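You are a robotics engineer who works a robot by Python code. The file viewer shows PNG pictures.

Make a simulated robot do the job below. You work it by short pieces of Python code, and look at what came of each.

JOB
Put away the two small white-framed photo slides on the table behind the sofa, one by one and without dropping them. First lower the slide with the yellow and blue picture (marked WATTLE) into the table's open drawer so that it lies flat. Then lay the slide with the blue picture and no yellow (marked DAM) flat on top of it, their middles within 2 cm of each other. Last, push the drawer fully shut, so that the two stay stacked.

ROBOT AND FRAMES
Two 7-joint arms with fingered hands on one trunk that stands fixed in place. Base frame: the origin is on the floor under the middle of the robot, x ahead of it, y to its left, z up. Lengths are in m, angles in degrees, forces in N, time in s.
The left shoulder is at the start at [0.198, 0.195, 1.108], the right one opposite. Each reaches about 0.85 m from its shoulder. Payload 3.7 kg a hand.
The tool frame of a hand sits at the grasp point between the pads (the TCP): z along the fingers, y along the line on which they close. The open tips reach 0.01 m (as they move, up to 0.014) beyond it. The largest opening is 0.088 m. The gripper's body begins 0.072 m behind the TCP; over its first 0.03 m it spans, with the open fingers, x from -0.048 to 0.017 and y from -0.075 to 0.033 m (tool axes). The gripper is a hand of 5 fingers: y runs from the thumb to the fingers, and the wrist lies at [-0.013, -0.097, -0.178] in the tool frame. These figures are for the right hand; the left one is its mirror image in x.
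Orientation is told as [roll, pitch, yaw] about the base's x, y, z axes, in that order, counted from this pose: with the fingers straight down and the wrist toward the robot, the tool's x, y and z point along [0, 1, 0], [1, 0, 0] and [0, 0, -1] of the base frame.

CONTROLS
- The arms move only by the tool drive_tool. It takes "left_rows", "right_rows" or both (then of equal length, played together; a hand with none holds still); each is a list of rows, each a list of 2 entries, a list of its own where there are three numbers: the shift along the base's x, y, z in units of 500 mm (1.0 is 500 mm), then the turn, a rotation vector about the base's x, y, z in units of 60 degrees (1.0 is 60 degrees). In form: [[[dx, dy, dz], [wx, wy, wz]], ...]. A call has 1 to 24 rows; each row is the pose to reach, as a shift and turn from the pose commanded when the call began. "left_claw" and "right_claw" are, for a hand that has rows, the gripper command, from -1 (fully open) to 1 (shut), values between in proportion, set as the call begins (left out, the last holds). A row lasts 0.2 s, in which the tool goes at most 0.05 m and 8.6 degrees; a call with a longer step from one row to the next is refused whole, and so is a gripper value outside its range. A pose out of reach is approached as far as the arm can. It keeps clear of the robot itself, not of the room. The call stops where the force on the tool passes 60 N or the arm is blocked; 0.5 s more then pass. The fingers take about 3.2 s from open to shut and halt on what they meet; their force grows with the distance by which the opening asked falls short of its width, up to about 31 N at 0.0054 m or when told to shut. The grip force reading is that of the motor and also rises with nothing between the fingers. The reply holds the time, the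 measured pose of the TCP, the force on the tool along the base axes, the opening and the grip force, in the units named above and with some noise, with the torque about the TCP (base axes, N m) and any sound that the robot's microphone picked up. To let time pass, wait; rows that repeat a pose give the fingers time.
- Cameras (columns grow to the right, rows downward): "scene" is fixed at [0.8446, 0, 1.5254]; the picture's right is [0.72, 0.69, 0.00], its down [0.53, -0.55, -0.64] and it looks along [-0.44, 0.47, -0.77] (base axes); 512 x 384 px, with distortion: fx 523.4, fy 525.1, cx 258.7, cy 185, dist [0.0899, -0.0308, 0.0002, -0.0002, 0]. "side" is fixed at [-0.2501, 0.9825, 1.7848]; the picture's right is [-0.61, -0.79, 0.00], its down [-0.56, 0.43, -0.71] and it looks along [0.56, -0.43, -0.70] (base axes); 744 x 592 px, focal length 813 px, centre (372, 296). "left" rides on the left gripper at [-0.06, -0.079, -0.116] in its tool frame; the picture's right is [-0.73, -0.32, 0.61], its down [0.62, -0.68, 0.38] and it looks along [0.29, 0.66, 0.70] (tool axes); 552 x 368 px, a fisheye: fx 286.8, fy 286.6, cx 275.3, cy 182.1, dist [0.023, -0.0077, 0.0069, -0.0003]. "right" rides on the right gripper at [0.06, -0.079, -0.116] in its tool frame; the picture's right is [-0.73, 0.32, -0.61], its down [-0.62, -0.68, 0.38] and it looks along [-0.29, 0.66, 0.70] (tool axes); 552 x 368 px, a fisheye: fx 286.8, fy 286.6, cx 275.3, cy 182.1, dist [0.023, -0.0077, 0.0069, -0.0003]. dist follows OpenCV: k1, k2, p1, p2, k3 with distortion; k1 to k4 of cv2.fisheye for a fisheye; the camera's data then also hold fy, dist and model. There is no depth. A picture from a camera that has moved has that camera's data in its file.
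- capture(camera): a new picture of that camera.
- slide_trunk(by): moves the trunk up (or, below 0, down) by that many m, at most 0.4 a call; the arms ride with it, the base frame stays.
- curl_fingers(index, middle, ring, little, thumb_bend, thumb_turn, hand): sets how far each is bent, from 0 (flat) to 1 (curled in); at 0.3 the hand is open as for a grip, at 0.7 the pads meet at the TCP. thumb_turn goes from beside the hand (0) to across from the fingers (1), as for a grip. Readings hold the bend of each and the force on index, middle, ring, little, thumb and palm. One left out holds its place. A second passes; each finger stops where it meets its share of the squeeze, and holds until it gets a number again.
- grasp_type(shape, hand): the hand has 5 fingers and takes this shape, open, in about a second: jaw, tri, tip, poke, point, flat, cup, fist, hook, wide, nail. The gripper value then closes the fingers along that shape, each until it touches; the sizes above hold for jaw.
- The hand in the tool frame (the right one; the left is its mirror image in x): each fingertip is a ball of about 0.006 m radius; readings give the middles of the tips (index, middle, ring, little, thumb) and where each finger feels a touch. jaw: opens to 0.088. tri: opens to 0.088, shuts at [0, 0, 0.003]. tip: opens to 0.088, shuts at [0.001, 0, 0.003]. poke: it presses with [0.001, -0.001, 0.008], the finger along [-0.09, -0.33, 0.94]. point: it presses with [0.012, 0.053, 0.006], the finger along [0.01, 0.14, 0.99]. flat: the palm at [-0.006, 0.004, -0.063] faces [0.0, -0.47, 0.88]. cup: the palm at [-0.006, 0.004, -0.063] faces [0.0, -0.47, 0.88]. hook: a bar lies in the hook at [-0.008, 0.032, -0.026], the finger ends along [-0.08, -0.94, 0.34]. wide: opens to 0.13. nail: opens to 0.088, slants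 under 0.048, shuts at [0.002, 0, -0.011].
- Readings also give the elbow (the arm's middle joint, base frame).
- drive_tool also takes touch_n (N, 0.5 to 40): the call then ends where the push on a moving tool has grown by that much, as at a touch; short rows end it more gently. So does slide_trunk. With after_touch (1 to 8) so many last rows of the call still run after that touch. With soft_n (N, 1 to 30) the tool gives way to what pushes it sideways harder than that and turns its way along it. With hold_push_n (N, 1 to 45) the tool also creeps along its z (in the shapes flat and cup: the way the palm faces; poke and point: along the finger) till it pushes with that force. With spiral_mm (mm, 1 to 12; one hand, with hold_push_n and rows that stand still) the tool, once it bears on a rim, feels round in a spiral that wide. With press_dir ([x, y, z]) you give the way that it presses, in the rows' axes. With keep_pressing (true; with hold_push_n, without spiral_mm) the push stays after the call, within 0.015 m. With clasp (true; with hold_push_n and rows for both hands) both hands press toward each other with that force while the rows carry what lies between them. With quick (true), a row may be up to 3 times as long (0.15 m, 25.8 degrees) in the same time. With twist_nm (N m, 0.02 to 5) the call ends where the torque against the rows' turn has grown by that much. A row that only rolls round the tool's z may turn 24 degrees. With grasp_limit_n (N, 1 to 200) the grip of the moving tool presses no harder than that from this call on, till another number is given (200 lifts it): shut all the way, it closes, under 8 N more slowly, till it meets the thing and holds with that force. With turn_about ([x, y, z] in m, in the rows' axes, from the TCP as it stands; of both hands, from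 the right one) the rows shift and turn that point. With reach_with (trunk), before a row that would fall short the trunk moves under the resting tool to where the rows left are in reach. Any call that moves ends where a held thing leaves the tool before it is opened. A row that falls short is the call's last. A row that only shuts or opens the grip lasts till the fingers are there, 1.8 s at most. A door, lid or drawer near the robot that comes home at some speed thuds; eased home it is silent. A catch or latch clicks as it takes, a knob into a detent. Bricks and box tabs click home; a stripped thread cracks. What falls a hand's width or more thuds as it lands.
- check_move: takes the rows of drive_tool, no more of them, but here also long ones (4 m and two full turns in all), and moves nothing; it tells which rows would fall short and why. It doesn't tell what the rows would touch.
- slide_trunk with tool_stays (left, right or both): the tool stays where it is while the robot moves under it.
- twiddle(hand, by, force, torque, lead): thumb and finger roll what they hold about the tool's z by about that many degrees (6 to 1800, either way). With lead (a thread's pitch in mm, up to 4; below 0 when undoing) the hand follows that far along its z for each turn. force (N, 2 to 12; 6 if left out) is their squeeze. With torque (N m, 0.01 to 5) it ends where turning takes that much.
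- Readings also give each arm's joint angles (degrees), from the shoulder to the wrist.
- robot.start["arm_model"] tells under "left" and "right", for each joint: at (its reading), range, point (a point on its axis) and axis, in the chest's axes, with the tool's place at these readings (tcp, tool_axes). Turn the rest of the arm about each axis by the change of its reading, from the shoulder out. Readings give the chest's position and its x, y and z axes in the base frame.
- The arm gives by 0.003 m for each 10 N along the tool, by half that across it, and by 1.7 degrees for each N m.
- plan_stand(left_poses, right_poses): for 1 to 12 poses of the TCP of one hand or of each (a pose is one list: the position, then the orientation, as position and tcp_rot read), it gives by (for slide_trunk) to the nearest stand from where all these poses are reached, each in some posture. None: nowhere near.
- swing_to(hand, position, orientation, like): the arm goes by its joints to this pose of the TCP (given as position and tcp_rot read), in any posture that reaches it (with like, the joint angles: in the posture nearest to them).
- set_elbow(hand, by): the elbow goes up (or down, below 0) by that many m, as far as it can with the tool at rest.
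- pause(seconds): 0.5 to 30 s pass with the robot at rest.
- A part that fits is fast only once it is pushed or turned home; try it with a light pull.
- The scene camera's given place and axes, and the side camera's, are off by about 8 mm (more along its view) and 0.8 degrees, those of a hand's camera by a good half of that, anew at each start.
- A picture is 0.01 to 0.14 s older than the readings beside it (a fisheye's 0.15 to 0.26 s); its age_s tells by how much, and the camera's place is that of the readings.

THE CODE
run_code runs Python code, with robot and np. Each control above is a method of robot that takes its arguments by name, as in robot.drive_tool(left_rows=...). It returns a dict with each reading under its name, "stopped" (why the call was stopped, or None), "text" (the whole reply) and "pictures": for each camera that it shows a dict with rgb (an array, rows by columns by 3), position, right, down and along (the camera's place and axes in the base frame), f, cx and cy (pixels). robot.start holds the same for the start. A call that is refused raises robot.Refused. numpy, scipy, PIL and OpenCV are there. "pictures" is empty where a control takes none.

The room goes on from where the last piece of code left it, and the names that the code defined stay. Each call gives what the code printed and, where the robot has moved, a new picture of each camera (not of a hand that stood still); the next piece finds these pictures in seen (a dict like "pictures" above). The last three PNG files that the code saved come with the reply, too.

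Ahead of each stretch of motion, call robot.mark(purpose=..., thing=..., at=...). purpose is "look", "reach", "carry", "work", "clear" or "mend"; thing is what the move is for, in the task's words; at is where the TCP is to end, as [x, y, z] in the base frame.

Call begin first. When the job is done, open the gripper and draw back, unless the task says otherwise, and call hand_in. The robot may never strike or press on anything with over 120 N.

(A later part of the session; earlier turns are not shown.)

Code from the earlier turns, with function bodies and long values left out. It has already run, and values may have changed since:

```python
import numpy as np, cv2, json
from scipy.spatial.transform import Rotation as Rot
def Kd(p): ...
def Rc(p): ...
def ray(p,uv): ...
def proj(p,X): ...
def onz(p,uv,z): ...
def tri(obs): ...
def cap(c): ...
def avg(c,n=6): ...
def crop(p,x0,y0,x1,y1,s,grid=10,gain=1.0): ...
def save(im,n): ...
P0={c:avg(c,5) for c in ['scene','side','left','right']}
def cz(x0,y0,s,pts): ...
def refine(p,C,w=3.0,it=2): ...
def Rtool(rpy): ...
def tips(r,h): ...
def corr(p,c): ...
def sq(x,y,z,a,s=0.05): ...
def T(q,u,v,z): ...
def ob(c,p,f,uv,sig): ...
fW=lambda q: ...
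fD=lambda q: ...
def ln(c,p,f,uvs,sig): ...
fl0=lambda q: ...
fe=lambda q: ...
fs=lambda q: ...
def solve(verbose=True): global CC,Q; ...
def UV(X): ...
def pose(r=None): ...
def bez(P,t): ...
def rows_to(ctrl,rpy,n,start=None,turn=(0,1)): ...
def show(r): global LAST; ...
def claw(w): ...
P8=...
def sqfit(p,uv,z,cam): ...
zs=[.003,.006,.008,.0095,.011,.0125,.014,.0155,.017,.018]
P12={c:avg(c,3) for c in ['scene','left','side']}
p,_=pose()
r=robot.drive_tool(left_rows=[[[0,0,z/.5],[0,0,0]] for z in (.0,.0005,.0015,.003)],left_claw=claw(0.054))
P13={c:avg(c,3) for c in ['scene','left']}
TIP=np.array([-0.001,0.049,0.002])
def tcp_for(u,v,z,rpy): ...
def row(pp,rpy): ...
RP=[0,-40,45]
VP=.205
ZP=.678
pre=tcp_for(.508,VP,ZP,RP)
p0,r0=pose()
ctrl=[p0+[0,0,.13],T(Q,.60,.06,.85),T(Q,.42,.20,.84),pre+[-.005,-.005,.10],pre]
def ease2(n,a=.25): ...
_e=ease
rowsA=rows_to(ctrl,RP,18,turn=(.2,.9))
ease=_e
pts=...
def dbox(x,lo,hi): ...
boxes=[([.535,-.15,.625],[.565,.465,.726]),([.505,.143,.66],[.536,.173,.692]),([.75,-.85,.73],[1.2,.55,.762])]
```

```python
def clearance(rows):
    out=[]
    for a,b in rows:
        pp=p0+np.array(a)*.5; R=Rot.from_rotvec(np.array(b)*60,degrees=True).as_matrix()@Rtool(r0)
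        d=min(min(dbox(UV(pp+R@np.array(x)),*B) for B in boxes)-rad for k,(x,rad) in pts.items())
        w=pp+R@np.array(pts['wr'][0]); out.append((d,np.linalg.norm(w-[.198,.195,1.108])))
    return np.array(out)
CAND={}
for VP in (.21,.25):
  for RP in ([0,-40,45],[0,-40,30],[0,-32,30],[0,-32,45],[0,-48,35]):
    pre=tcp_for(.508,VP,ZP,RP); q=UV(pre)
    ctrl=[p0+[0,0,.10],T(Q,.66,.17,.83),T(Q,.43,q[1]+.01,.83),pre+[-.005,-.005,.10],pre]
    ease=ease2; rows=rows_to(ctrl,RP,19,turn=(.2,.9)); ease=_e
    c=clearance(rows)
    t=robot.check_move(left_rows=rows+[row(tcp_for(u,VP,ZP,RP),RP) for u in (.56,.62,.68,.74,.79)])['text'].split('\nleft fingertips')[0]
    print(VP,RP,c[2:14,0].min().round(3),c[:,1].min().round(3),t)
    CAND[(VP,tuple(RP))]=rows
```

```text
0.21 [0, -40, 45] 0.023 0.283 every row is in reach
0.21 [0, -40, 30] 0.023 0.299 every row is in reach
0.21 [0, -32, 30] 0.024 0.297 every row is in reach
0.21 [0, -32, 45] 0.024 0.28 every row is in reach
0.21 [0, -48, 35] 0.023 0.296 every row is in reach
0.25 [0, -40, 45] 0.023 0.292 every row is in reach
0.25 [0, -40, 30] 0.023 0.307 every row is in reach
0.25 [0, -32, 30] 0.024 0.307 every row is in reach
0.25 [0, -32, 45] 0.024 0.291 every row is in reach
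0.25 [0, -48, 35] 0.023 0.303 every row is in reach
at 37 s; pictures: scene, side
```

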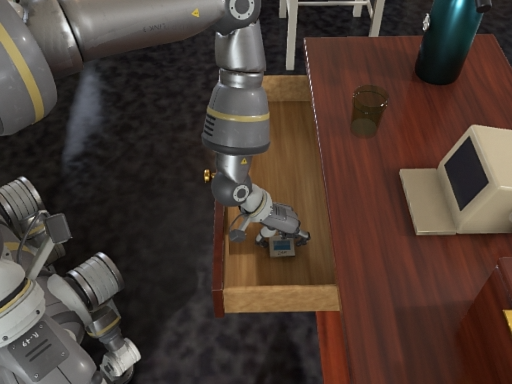

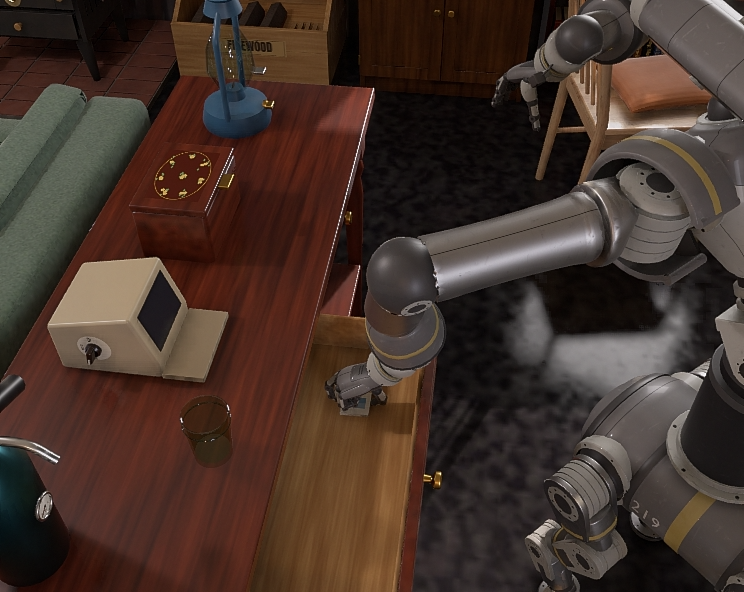

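```python
VP=.21; RP=[0,-40,35]
pre=tcp_for(.508,VP,ZP,RP); q=UV(pre)
ctrl=[p0+[0,0,.11],T(Q,.66,.17,.83),T(Q,.43,q[1]+.01,.83),pre+[-.005,-.005,.10],pre]
ease=ease2; rows=rows_to(ctrl,RP,20,turn=(.2,.9)); ease=_e
c=clearance(rows); print(c.T)
ck=robot.check_move(left_rows=rows)['text']; print(ck)
if 'every row is in reach' in ck and c[2:14,0].min()>.018:
    robot.mark(purpose="reach",thing="the drawer",at=[float(x) for x in pre])
    r=robot.drive_tool(left_rows=rows,left_claw=-1,grasp_limit_n=200); show(r)
    r14=r; P14={c:avg(c,4) for c in ['scene','side']}
    print(UV(tips(r,'left')[0]))
    save(np.vstack([np.hstack([crop(P['scene'],257,221,307,271,10,10,1.5),crop(P['side'],330,378,380,428,10,10,1.5)]) for P in (P8,P14)]),'a.png')
```

```text
[[0.0139 0.0254 0.0336 0.0282 0.0341 0.0269 0.0263 0.0326 0.0386 0.0434 0.0538 0.0681 0.0572 0.0382 0.0249 0.0221 0.0208 0.0196 0.019  0.0188]
 [0.4099 0.4004 0.3869 0.3702 0.351  0.3298 0.3123 0.2996 0.2929 0.2935 0.3021 0.3197 0.3467 0.3814 0.4131 0.4364 0.4506 0.4609 0.4671 0.4692]]
every row is in reach
left fingertips at the last pose, as now bent (base frame): [[0.194, 0.497, 0.674], [0.15, 0.475, 0.676], [0.136, 0.483, 0.679], [0.128, 0.488, 0.682], [0.152, 0.467, 0.631]]
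time: 41.7
left_position: [0.1757, 0.4854, 0.6465]
left_tcp_rot: [-0.2, -39.9, 35.3]
left_wrist_force: [0.4, 0.1, -0.4]
left_ft_torque: [-0.02, -0.02, -0.02]
left_gripper_width: 0.0816
left_grip_force: 0.0
left_shape: nail
left_bend: [0.3, 0.93, 0.95, 0.97, 0.36, 0.98]
left_finger forces: [0.1, 0.0, 0.0, 0.1, 0.0, 0.1]
left_fingertips: [[-0.0002, 0.0492, 0.0017], [0.0067, -0.0028, -0.0405], [0.0208, -0.0064, -0.0469], [0.0298, -0.0072, -0.0519], [-0.0003, -0.05, 0.0006]]
left_joint angles: [-34.8, -1.6, 36.6, 97.3, 11.7, 33.5, 25.4]
left_elbow: [-0.0975, 0.2019, 0.9432]
left joints allow a turn about the tool's z of: [140.0, -40.0]
trunk travel left (down, up): [-0.133, 0.282]
chest position: [0.1806, 0.0002, 1.1169]
stopped: None
[0.5062 0.211  0.6768]
at 46 s; pictures: scene, left, side, a.png
```

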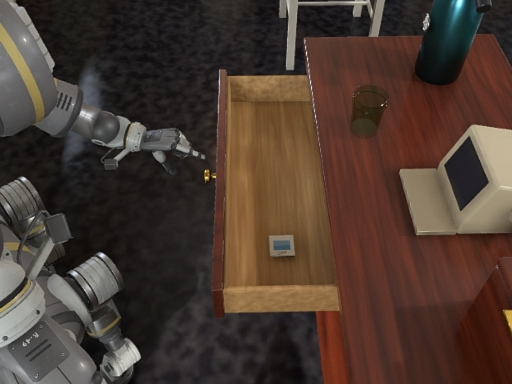

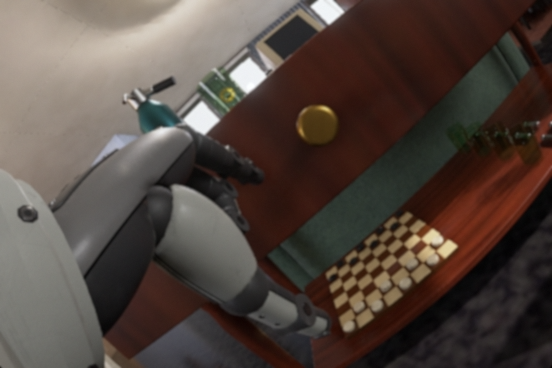

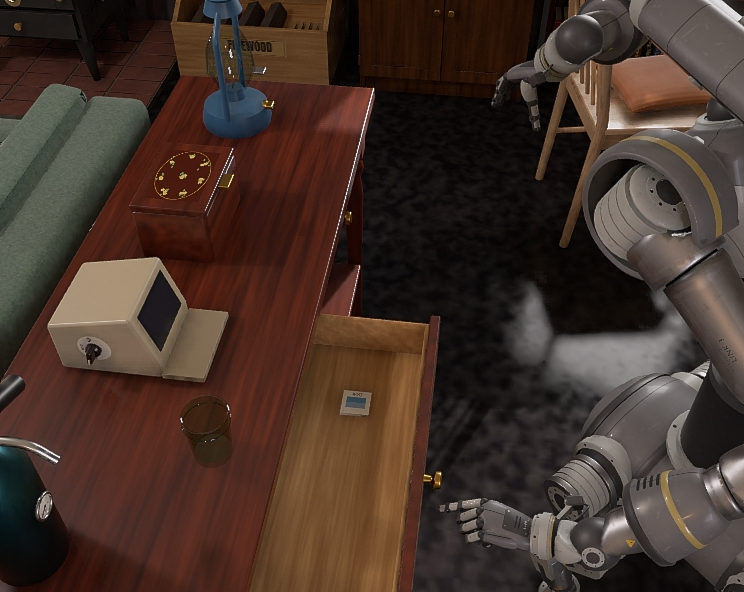

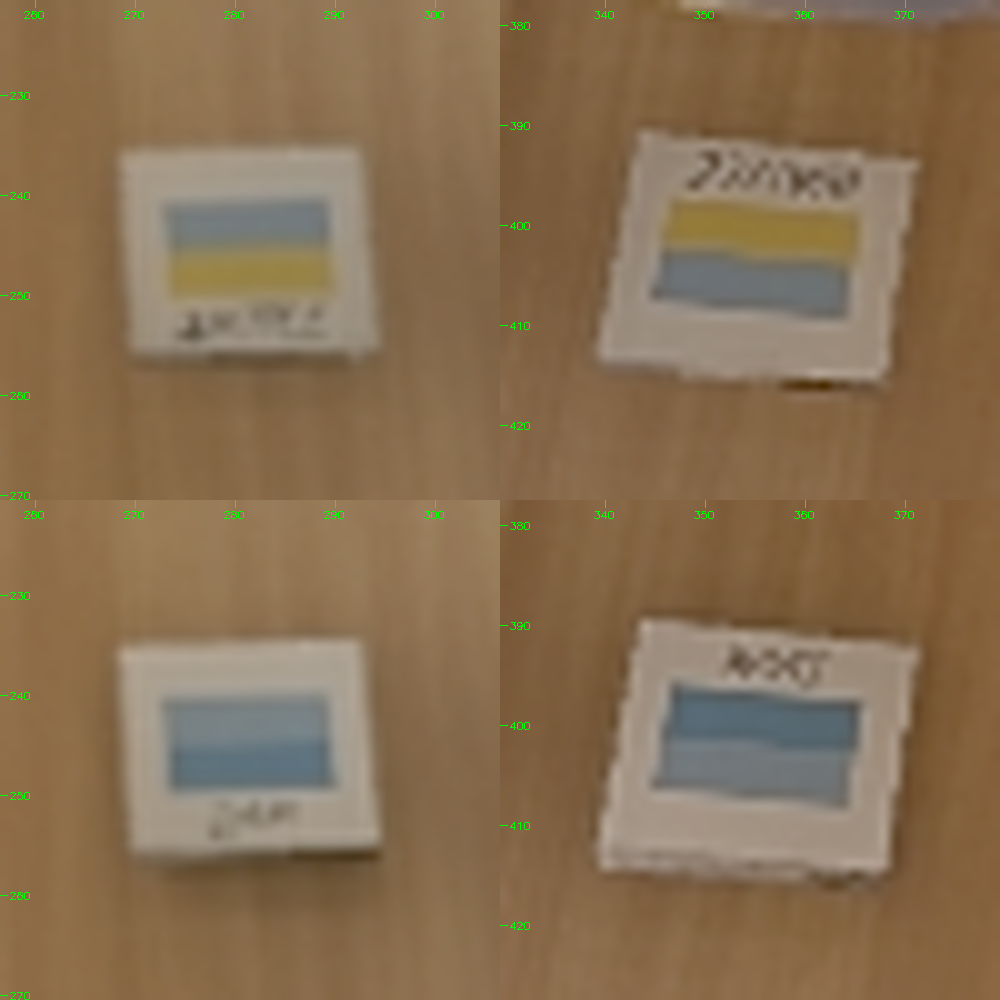

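```python
U=np.array([np.cos(Q['yaw']),np.sin(Q['yaw']),0])
steps=np.array([3,5,5,5,5,5,7,9,11,13,14,14,14,14,14,14,14,14,13,11,9,7,6,4])/1000
d=np.cumsum(steps); print(d[-1])
rows=[[(U*x/.5).tolist(),[0,0,0]] for x in d]
ck=robot.check_move(left_rows=rows)['text']; print(ck)
if 'every row is in reach' in ck:
    p,_=pose()
    robot.mark(purpose="work",thing="the drawer",at=[float(x) for x in p+U*.261])
    r=robot.drive_tool(left_rows=rows); show(r)
    print(UV(tips(r,'left')[0]))
```

```text
0.2300000000000001
every row is in reach
left fingertips at the last pose, as now bent (base frame): [[0.371, 0.671, 0.677], [0.312, 0.638, 0.676], [0.299, 0.646, 0.679], [0.29, 0.651, 0.682], [0.309, 0.627, 0.614]]
time: 53.8
left_position: [0.3374, 0.6463, 0.6457]
left_tcp_rot: [-0.1, -39.9, 35.1]
left_wrist_force: [-3.7, -4.6, -0.9]
left_ft_torque: [0.13, -0.07, -0.07]
left_gripper_width: 0.0804
left_grip_force: 0.0
left_shape: nail
left_bend: [0.3, 0.93, 0.95, 0.97, 0.36, 0.98]
left_finger forces: [5.7, 0.0, 0.0, 0.0, 0.1, 0.0]
left_fingertips: [[-0.0002, 0.0492, 0.0017], [0.0067, -0.0028, -0.0405], [0.0208, -0.0064, -0.0469], [0.0298, -0.0072, -0.0519], [-0.0003, -0.05, 0.0006]]
left_touch: [[0.0038, 0.0552, 0.0045], -, -, -, -]
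left_joint angles: [-14.9, 24.1, 38.5, 81.6, 15.6, 17.1, 29.9]
left_elbow: [0.0087, 0.3484, 0.8806]
left joints allow a turn about the tool's z of: [250.0, -280.0]
trunk travel left (down, up): [-0.133, 0.282]
chest position: [0.1801, -0.0003, 1.1172]
stopped: None
[0.7343 0.2097 0.676 ]
at 54 s; pictures: scene, left, side
```

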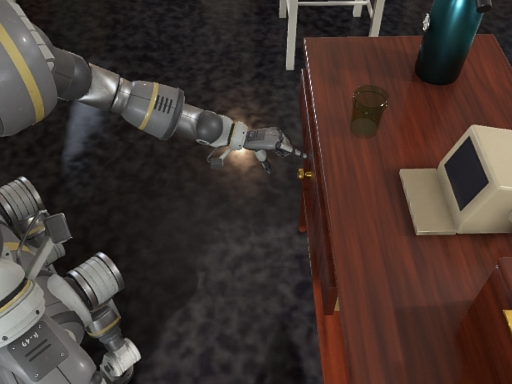

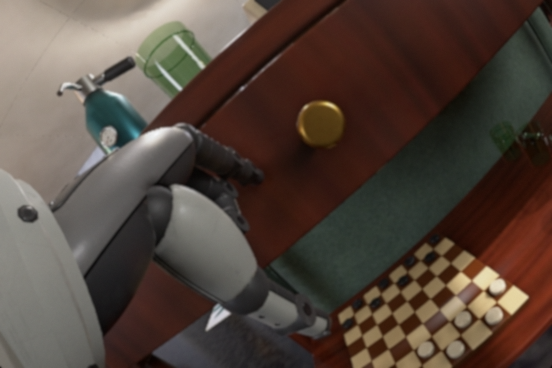

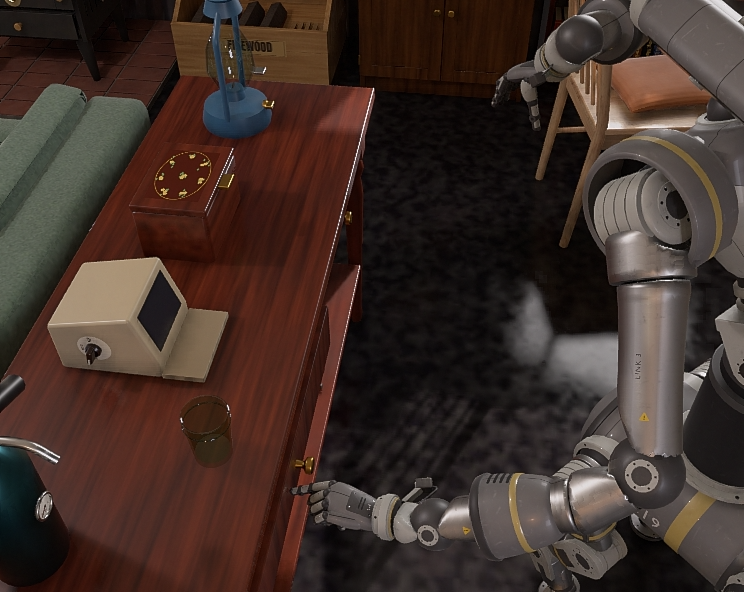

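```python
d=np.cumsum([3,4,4,4,4,4,3,3,2.5,2,2,2,2,2,2,2])/1000
r=robot.drive_tool(left_rows=[[(U*x/.5).tolist(),[0,0,0]] for x in d],touch_n=9); show(r)
print(UV(tips(r,'left')[0]))
r15=r; P15={c:avg(c,3) for c in ['scene','side','left']}
k=T(Q,Q['uk2'],Q['vk'],Q['zk'])
for c in P15: print(c,proj(corr(P15[c],CC[c]),k))
save(np.hstack([crop(P15['scene'],275,135,355,215,8,10,1.6),crop(P15['side'],250,430,330,510,8,10,1.6)]),'a.png')
save(crop(P15['left'],0,0,552,368,2.5,50,1.7),'l.png')
```

```text
time: 59.5
left_position: [0.3605, 0.6714, 0.6471]
left_tcp_rot: [0.0, -40.1, 35.1]
left_wrist_force: [-3.4, -3.4, -0.7]
left_ft_torque: [0.16, -0.09, -0.02]
left_gripper_width: 0.082
left_grip_force: 0.2
left_shape: nail
left_bend: [0.27, 0.93, 0.95, 0.97, 0.36, 0.98]
left_finger forces: [5.3, 0.0, 0.0, 0.0, 0.0, 0.0]
left_fingertips: [[-0.0003, 0.0531, 0.0001], [0.0067, -0.0028, -0.0405], [0.0208, -0.0064, -0.0469], [0.0298, -0.0072, -0.0519], [-0.0003, -0.05, 0.0006]]
left_touch: [[0.0035, 0.0588, 0.002], -, -, -, -]
left_joint angles: [-11.1, 28.6, 36.9, 76.0, 15.9, 17.3, 31.1]
left_elbow: [0.0266, 0.3708, 0.8766]
left joints allow a turn about the tool's z of: [260.0, -280.0]
trunk travel left (down, up): [-0.132, 0.283]
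chest position: [0.18, -0.0003, 1.1173]
heard: thud
stopped in row 14 (left hand): the force on the tool changed by as much as was asked; the commanded pose now lies on the row's line, as far along as the tool got
stopped: stopped in row 14 (left hand): the force on the tool changed by as much as was asked; the commanded pose now lies on the row's line, as far along as the tool got
[0.7702 0.2106 0.6812]
scene [[315.4703 173.0229]]
side [[288.8148 462.2153]]
left [[319.1269 116.4347]]
at 65 s; pictures: scene, left, side, a.png, l.png
```

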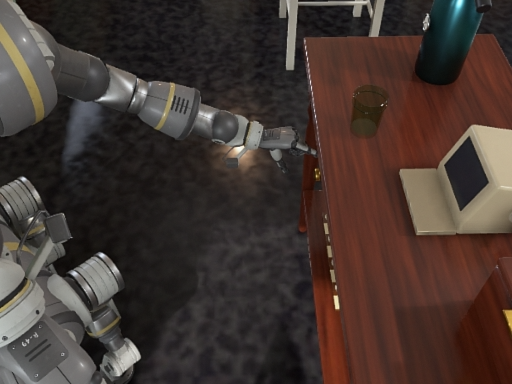

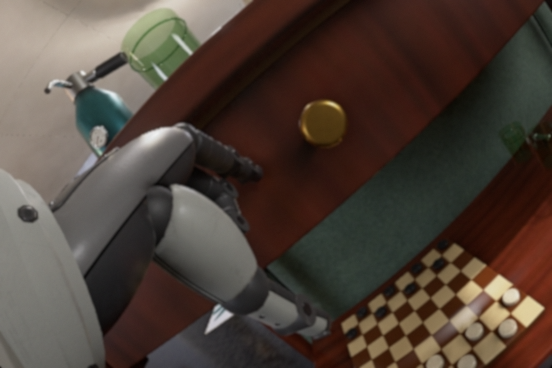

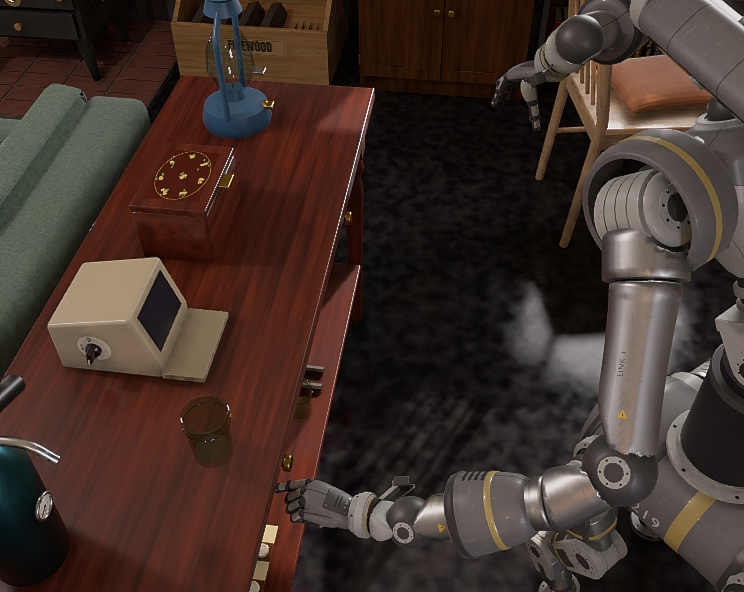

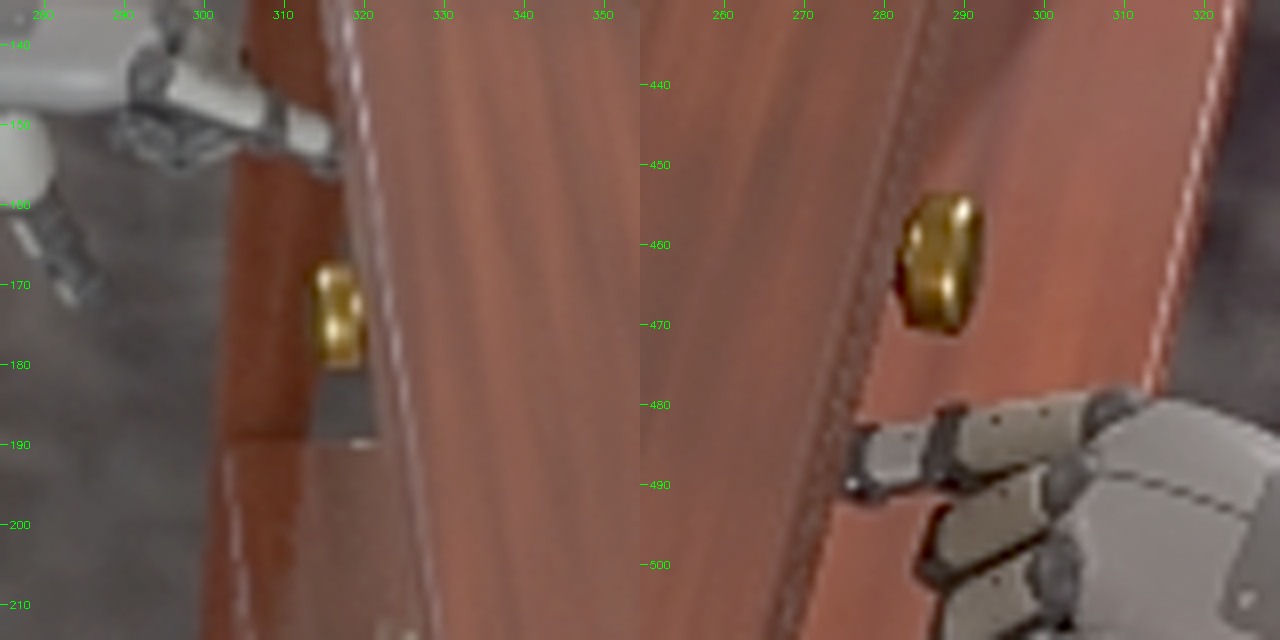

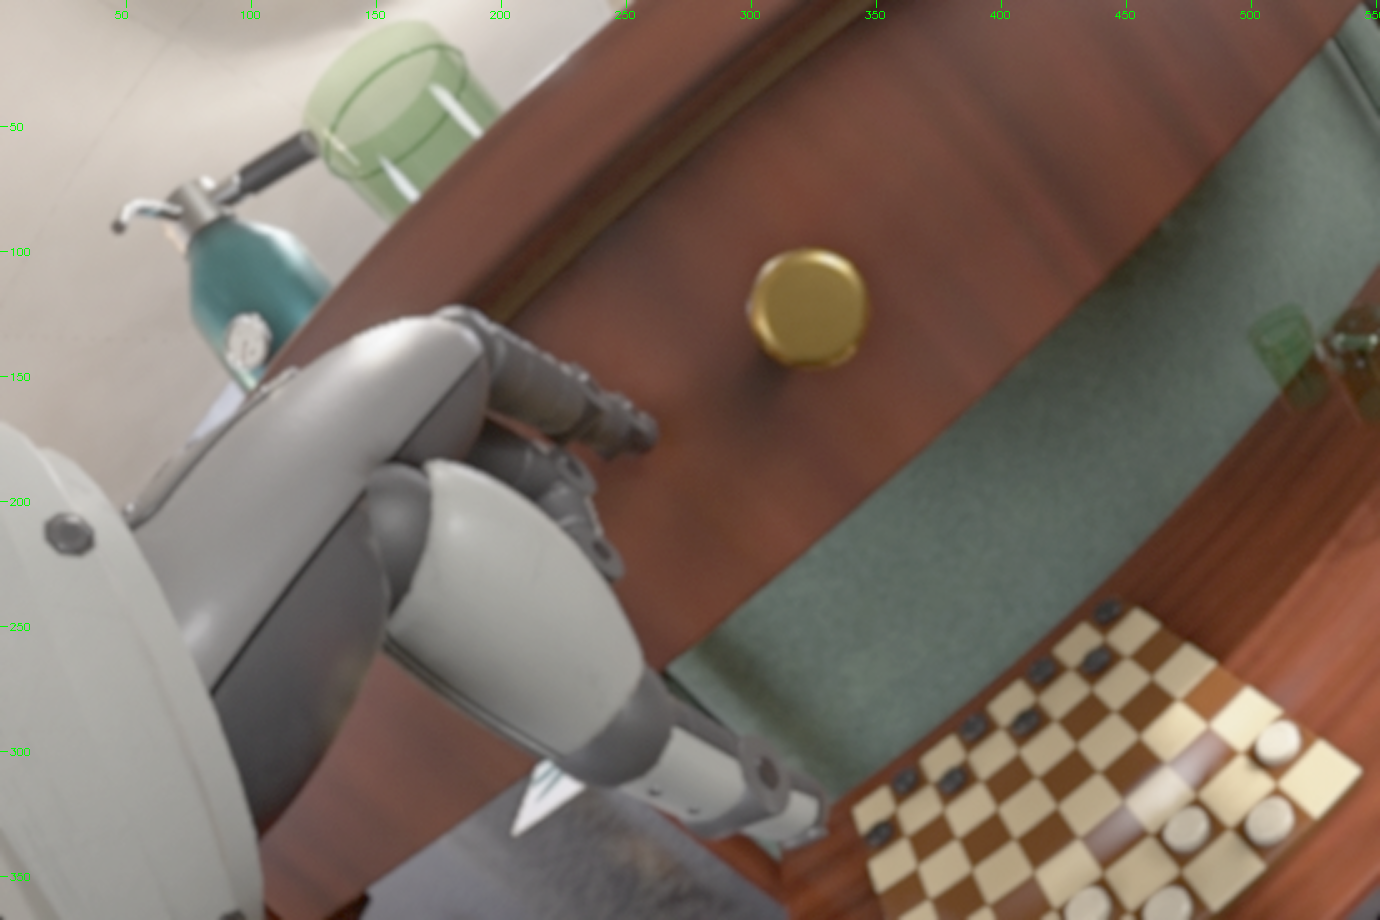

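```python
p,_=pose()
end=p-U*.13+[0,0,.04]
robot.mark(purpose="clear",thing="the drawer",at=[float(x) for x in end])
r=robot.drive_tool(left_rows=rows_to([p-U*.08,end],None,8)); show(r)
P16={c:avg(c,3) for c in ['scene','side','left']}
save(np.vstack([np.hstack([crop(P['scene'],290,150,340,200,10,10,1.6),crop(P['side'],265,440,315,490,10,10,1.6)]) for P in (P15,P16)]),'a.png')
save(crop(P16['left'],0,0,552,368,2.5,50,1.7),'l.png')
df=lambda c:np.clip(np.abs(P16[c]['rgb'].astype(int)-P0[c]['rgb'].astype(int))*3,0,255).astype(np.uint8)
save(np.hstack([np.pad(df('scene'),((0,208),(0,0),(0,0))),df('side')]),'d.png')
print(UV(onz(corr(P15['scene'],CC['scene']),(316.8,173.8),Q['zk'])),UV(onz(corr(P15['side'],CC['side']),(287.5,462.3),Q['zk'])),Q['uk2'])
```

```text
time: 67.7
left_position: [0.2728, 0.5767, 0.6879]
left_tcp_rot: [-0.2, -39.8, 35.3]
left_wrist_force: [-0.6, -0.5, -0.2]
left_ft_torque: [0.0, -0.04, -0.02]
left_gripper_width: 0.082
left_grip_force: 0.0
left_shape: nail
left_bend: [0.3, 0.93, 0.95, 0.97, 0.36, 0.97]
left_finger forces: [0.1, 0.0, 0.0, 0.0, 0.0, 0.0]
left_fingertips: [[0.0, 0.0492, 0.0023], [0.0067, -0.0028, -0.0405], [0.0208, -0.0064, -0.0469], [0.0298, -0.0072, -0.0519], [-0.0003, -0.05, 0.0006]]
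left_joint angles: [-28.3, 11.5, 42.6, 100.4, 15.8, 16.1, 28.6]
left_elbow: [-0.0614, 0.2827, 0.9232]
left joints allow a turn about the tool's z of: [240.0, -270.0]
trunk travel left (down, up): [-0.132, 0.283]
chest position: [0.1802, -0.0001, 1.1172]
stopped: None
[0.7536 0.1558 0.6766] [0.753  0.1586 0.6766] 0.7509543714531992
at 73 s; pictures: scene, left, side, a.png, l.png, d.png
```

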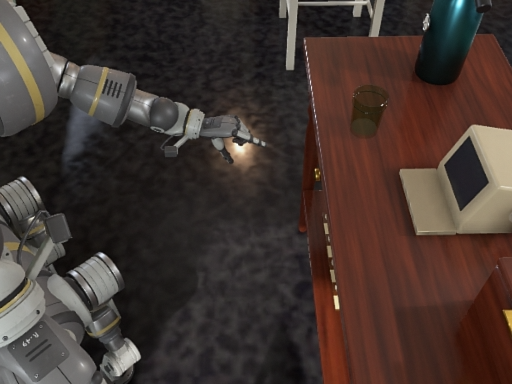

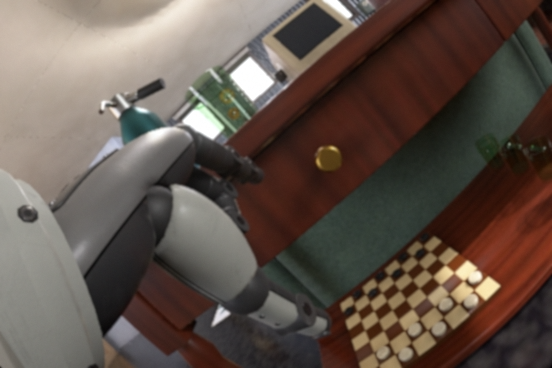

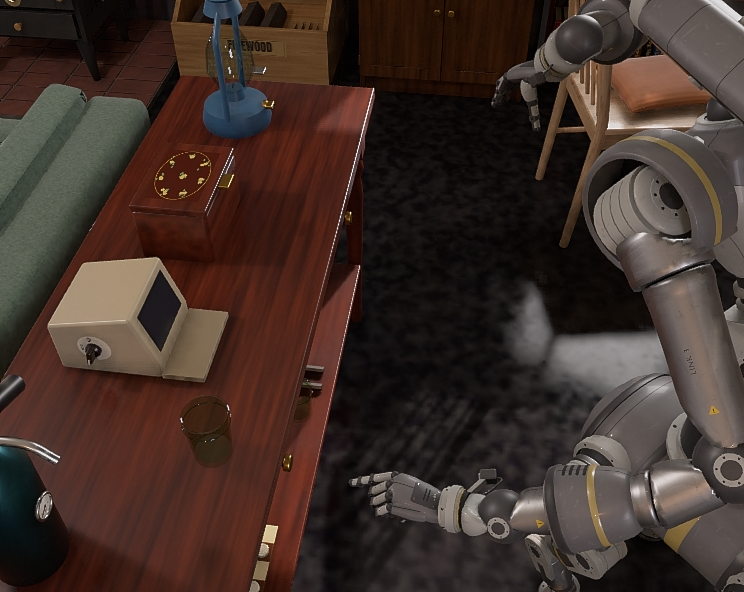

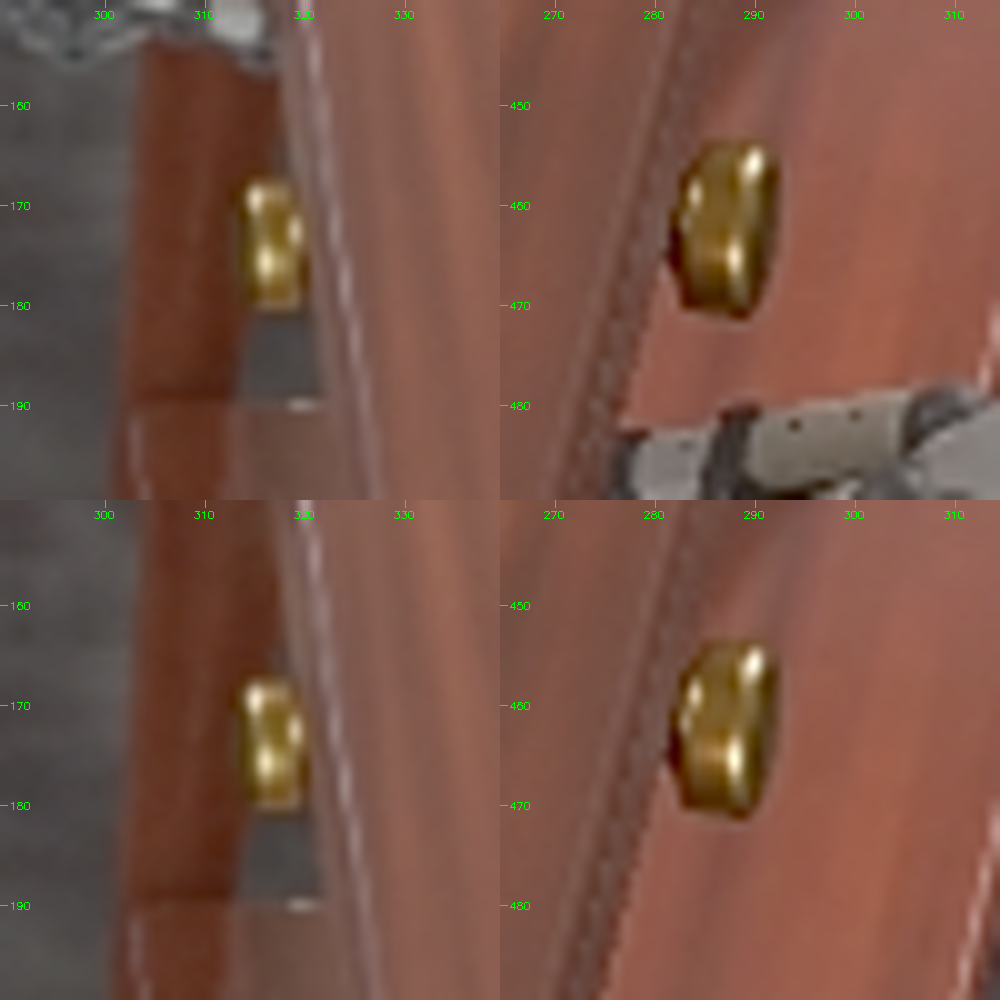

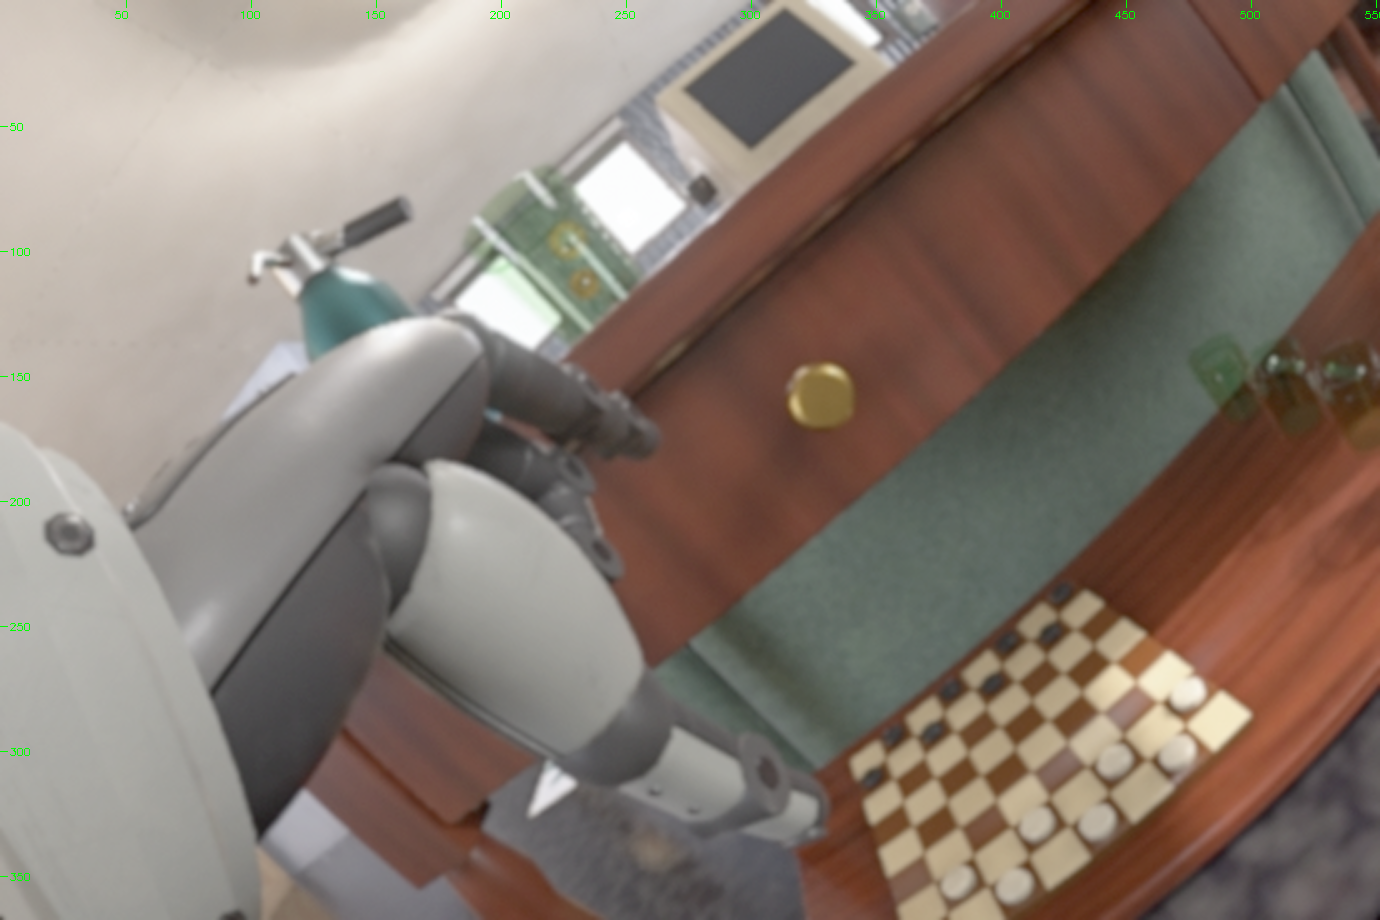

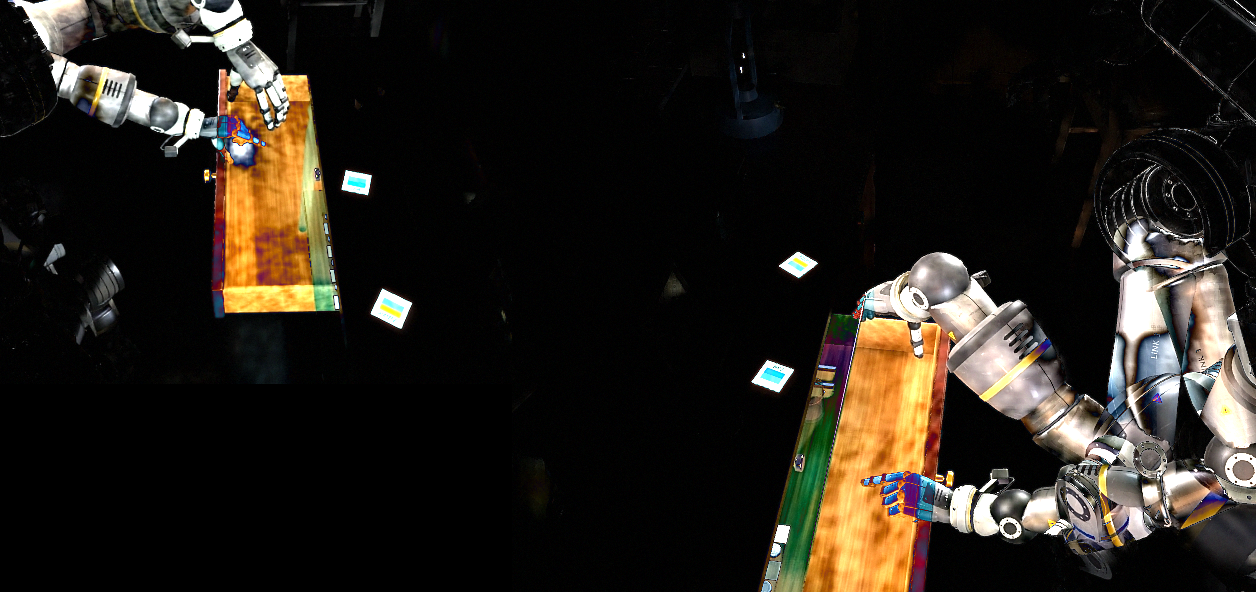

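```python
a,b=corr(P15['left'],CC['left']),corr(P16['left'],CC['left'])
X,e=tri([(a,(511/2.5-.5,837/2.5-.5)),(b,(528/2.5-.5,817/2.5-.5))]); print(X,UV(X),e)
for uv in [(511,837),(585,787),(540,760)]: print(UV(onz(a,(uv[0]/2.5,uv[1]/2.5),0)))
print('at the pre-push pose it projects to',proj(corr(r14['pictures']['left'],CC['left']),X) if r14['pictures'] else None)
rr=avg('right',3)
save(np.hstack([crop(P15['left'],185,285,255,355,8,10),crop(P16['left'],185,285,255,355,8,10)]),'a.png')
save(np.hstack([P0['right']['rgb'],rr['rgb']]),'b.png')
```

```text
[0.4763 2.6191 0.0302] [2.1925 1.5098 0.0302] [np.float64(0.0013812351023486896), np.float64(0.0013812351023484123)]
[2.2566 1.5632 0.    ]
[2.2476 1.2398 0.    ]
[2.6899 1.5641 0.    ]
at the pre-push pose it projects to None
at 76 s; pictures: a.png, b.png
```

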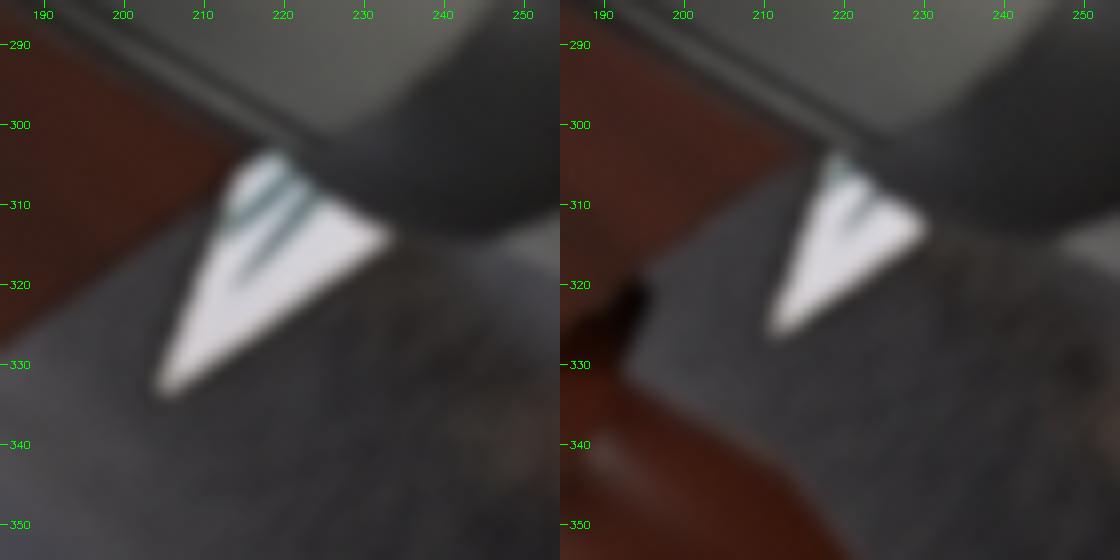

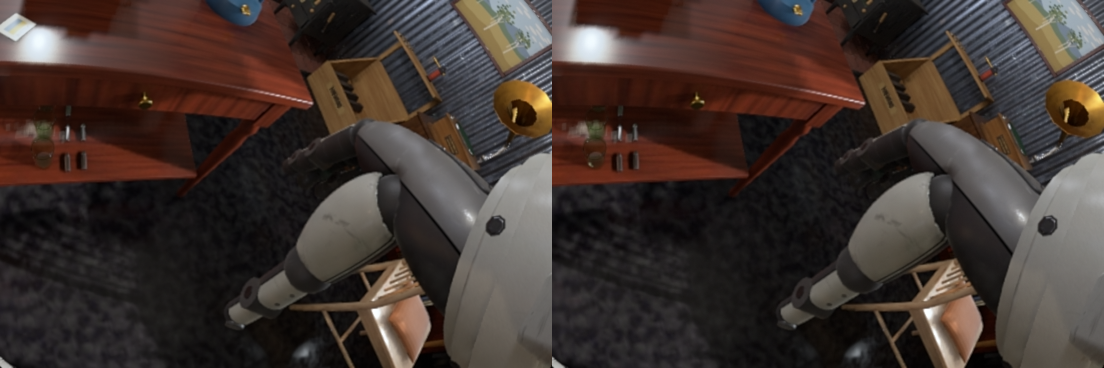

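Request:
hand_in()

```text
Handed in.
```

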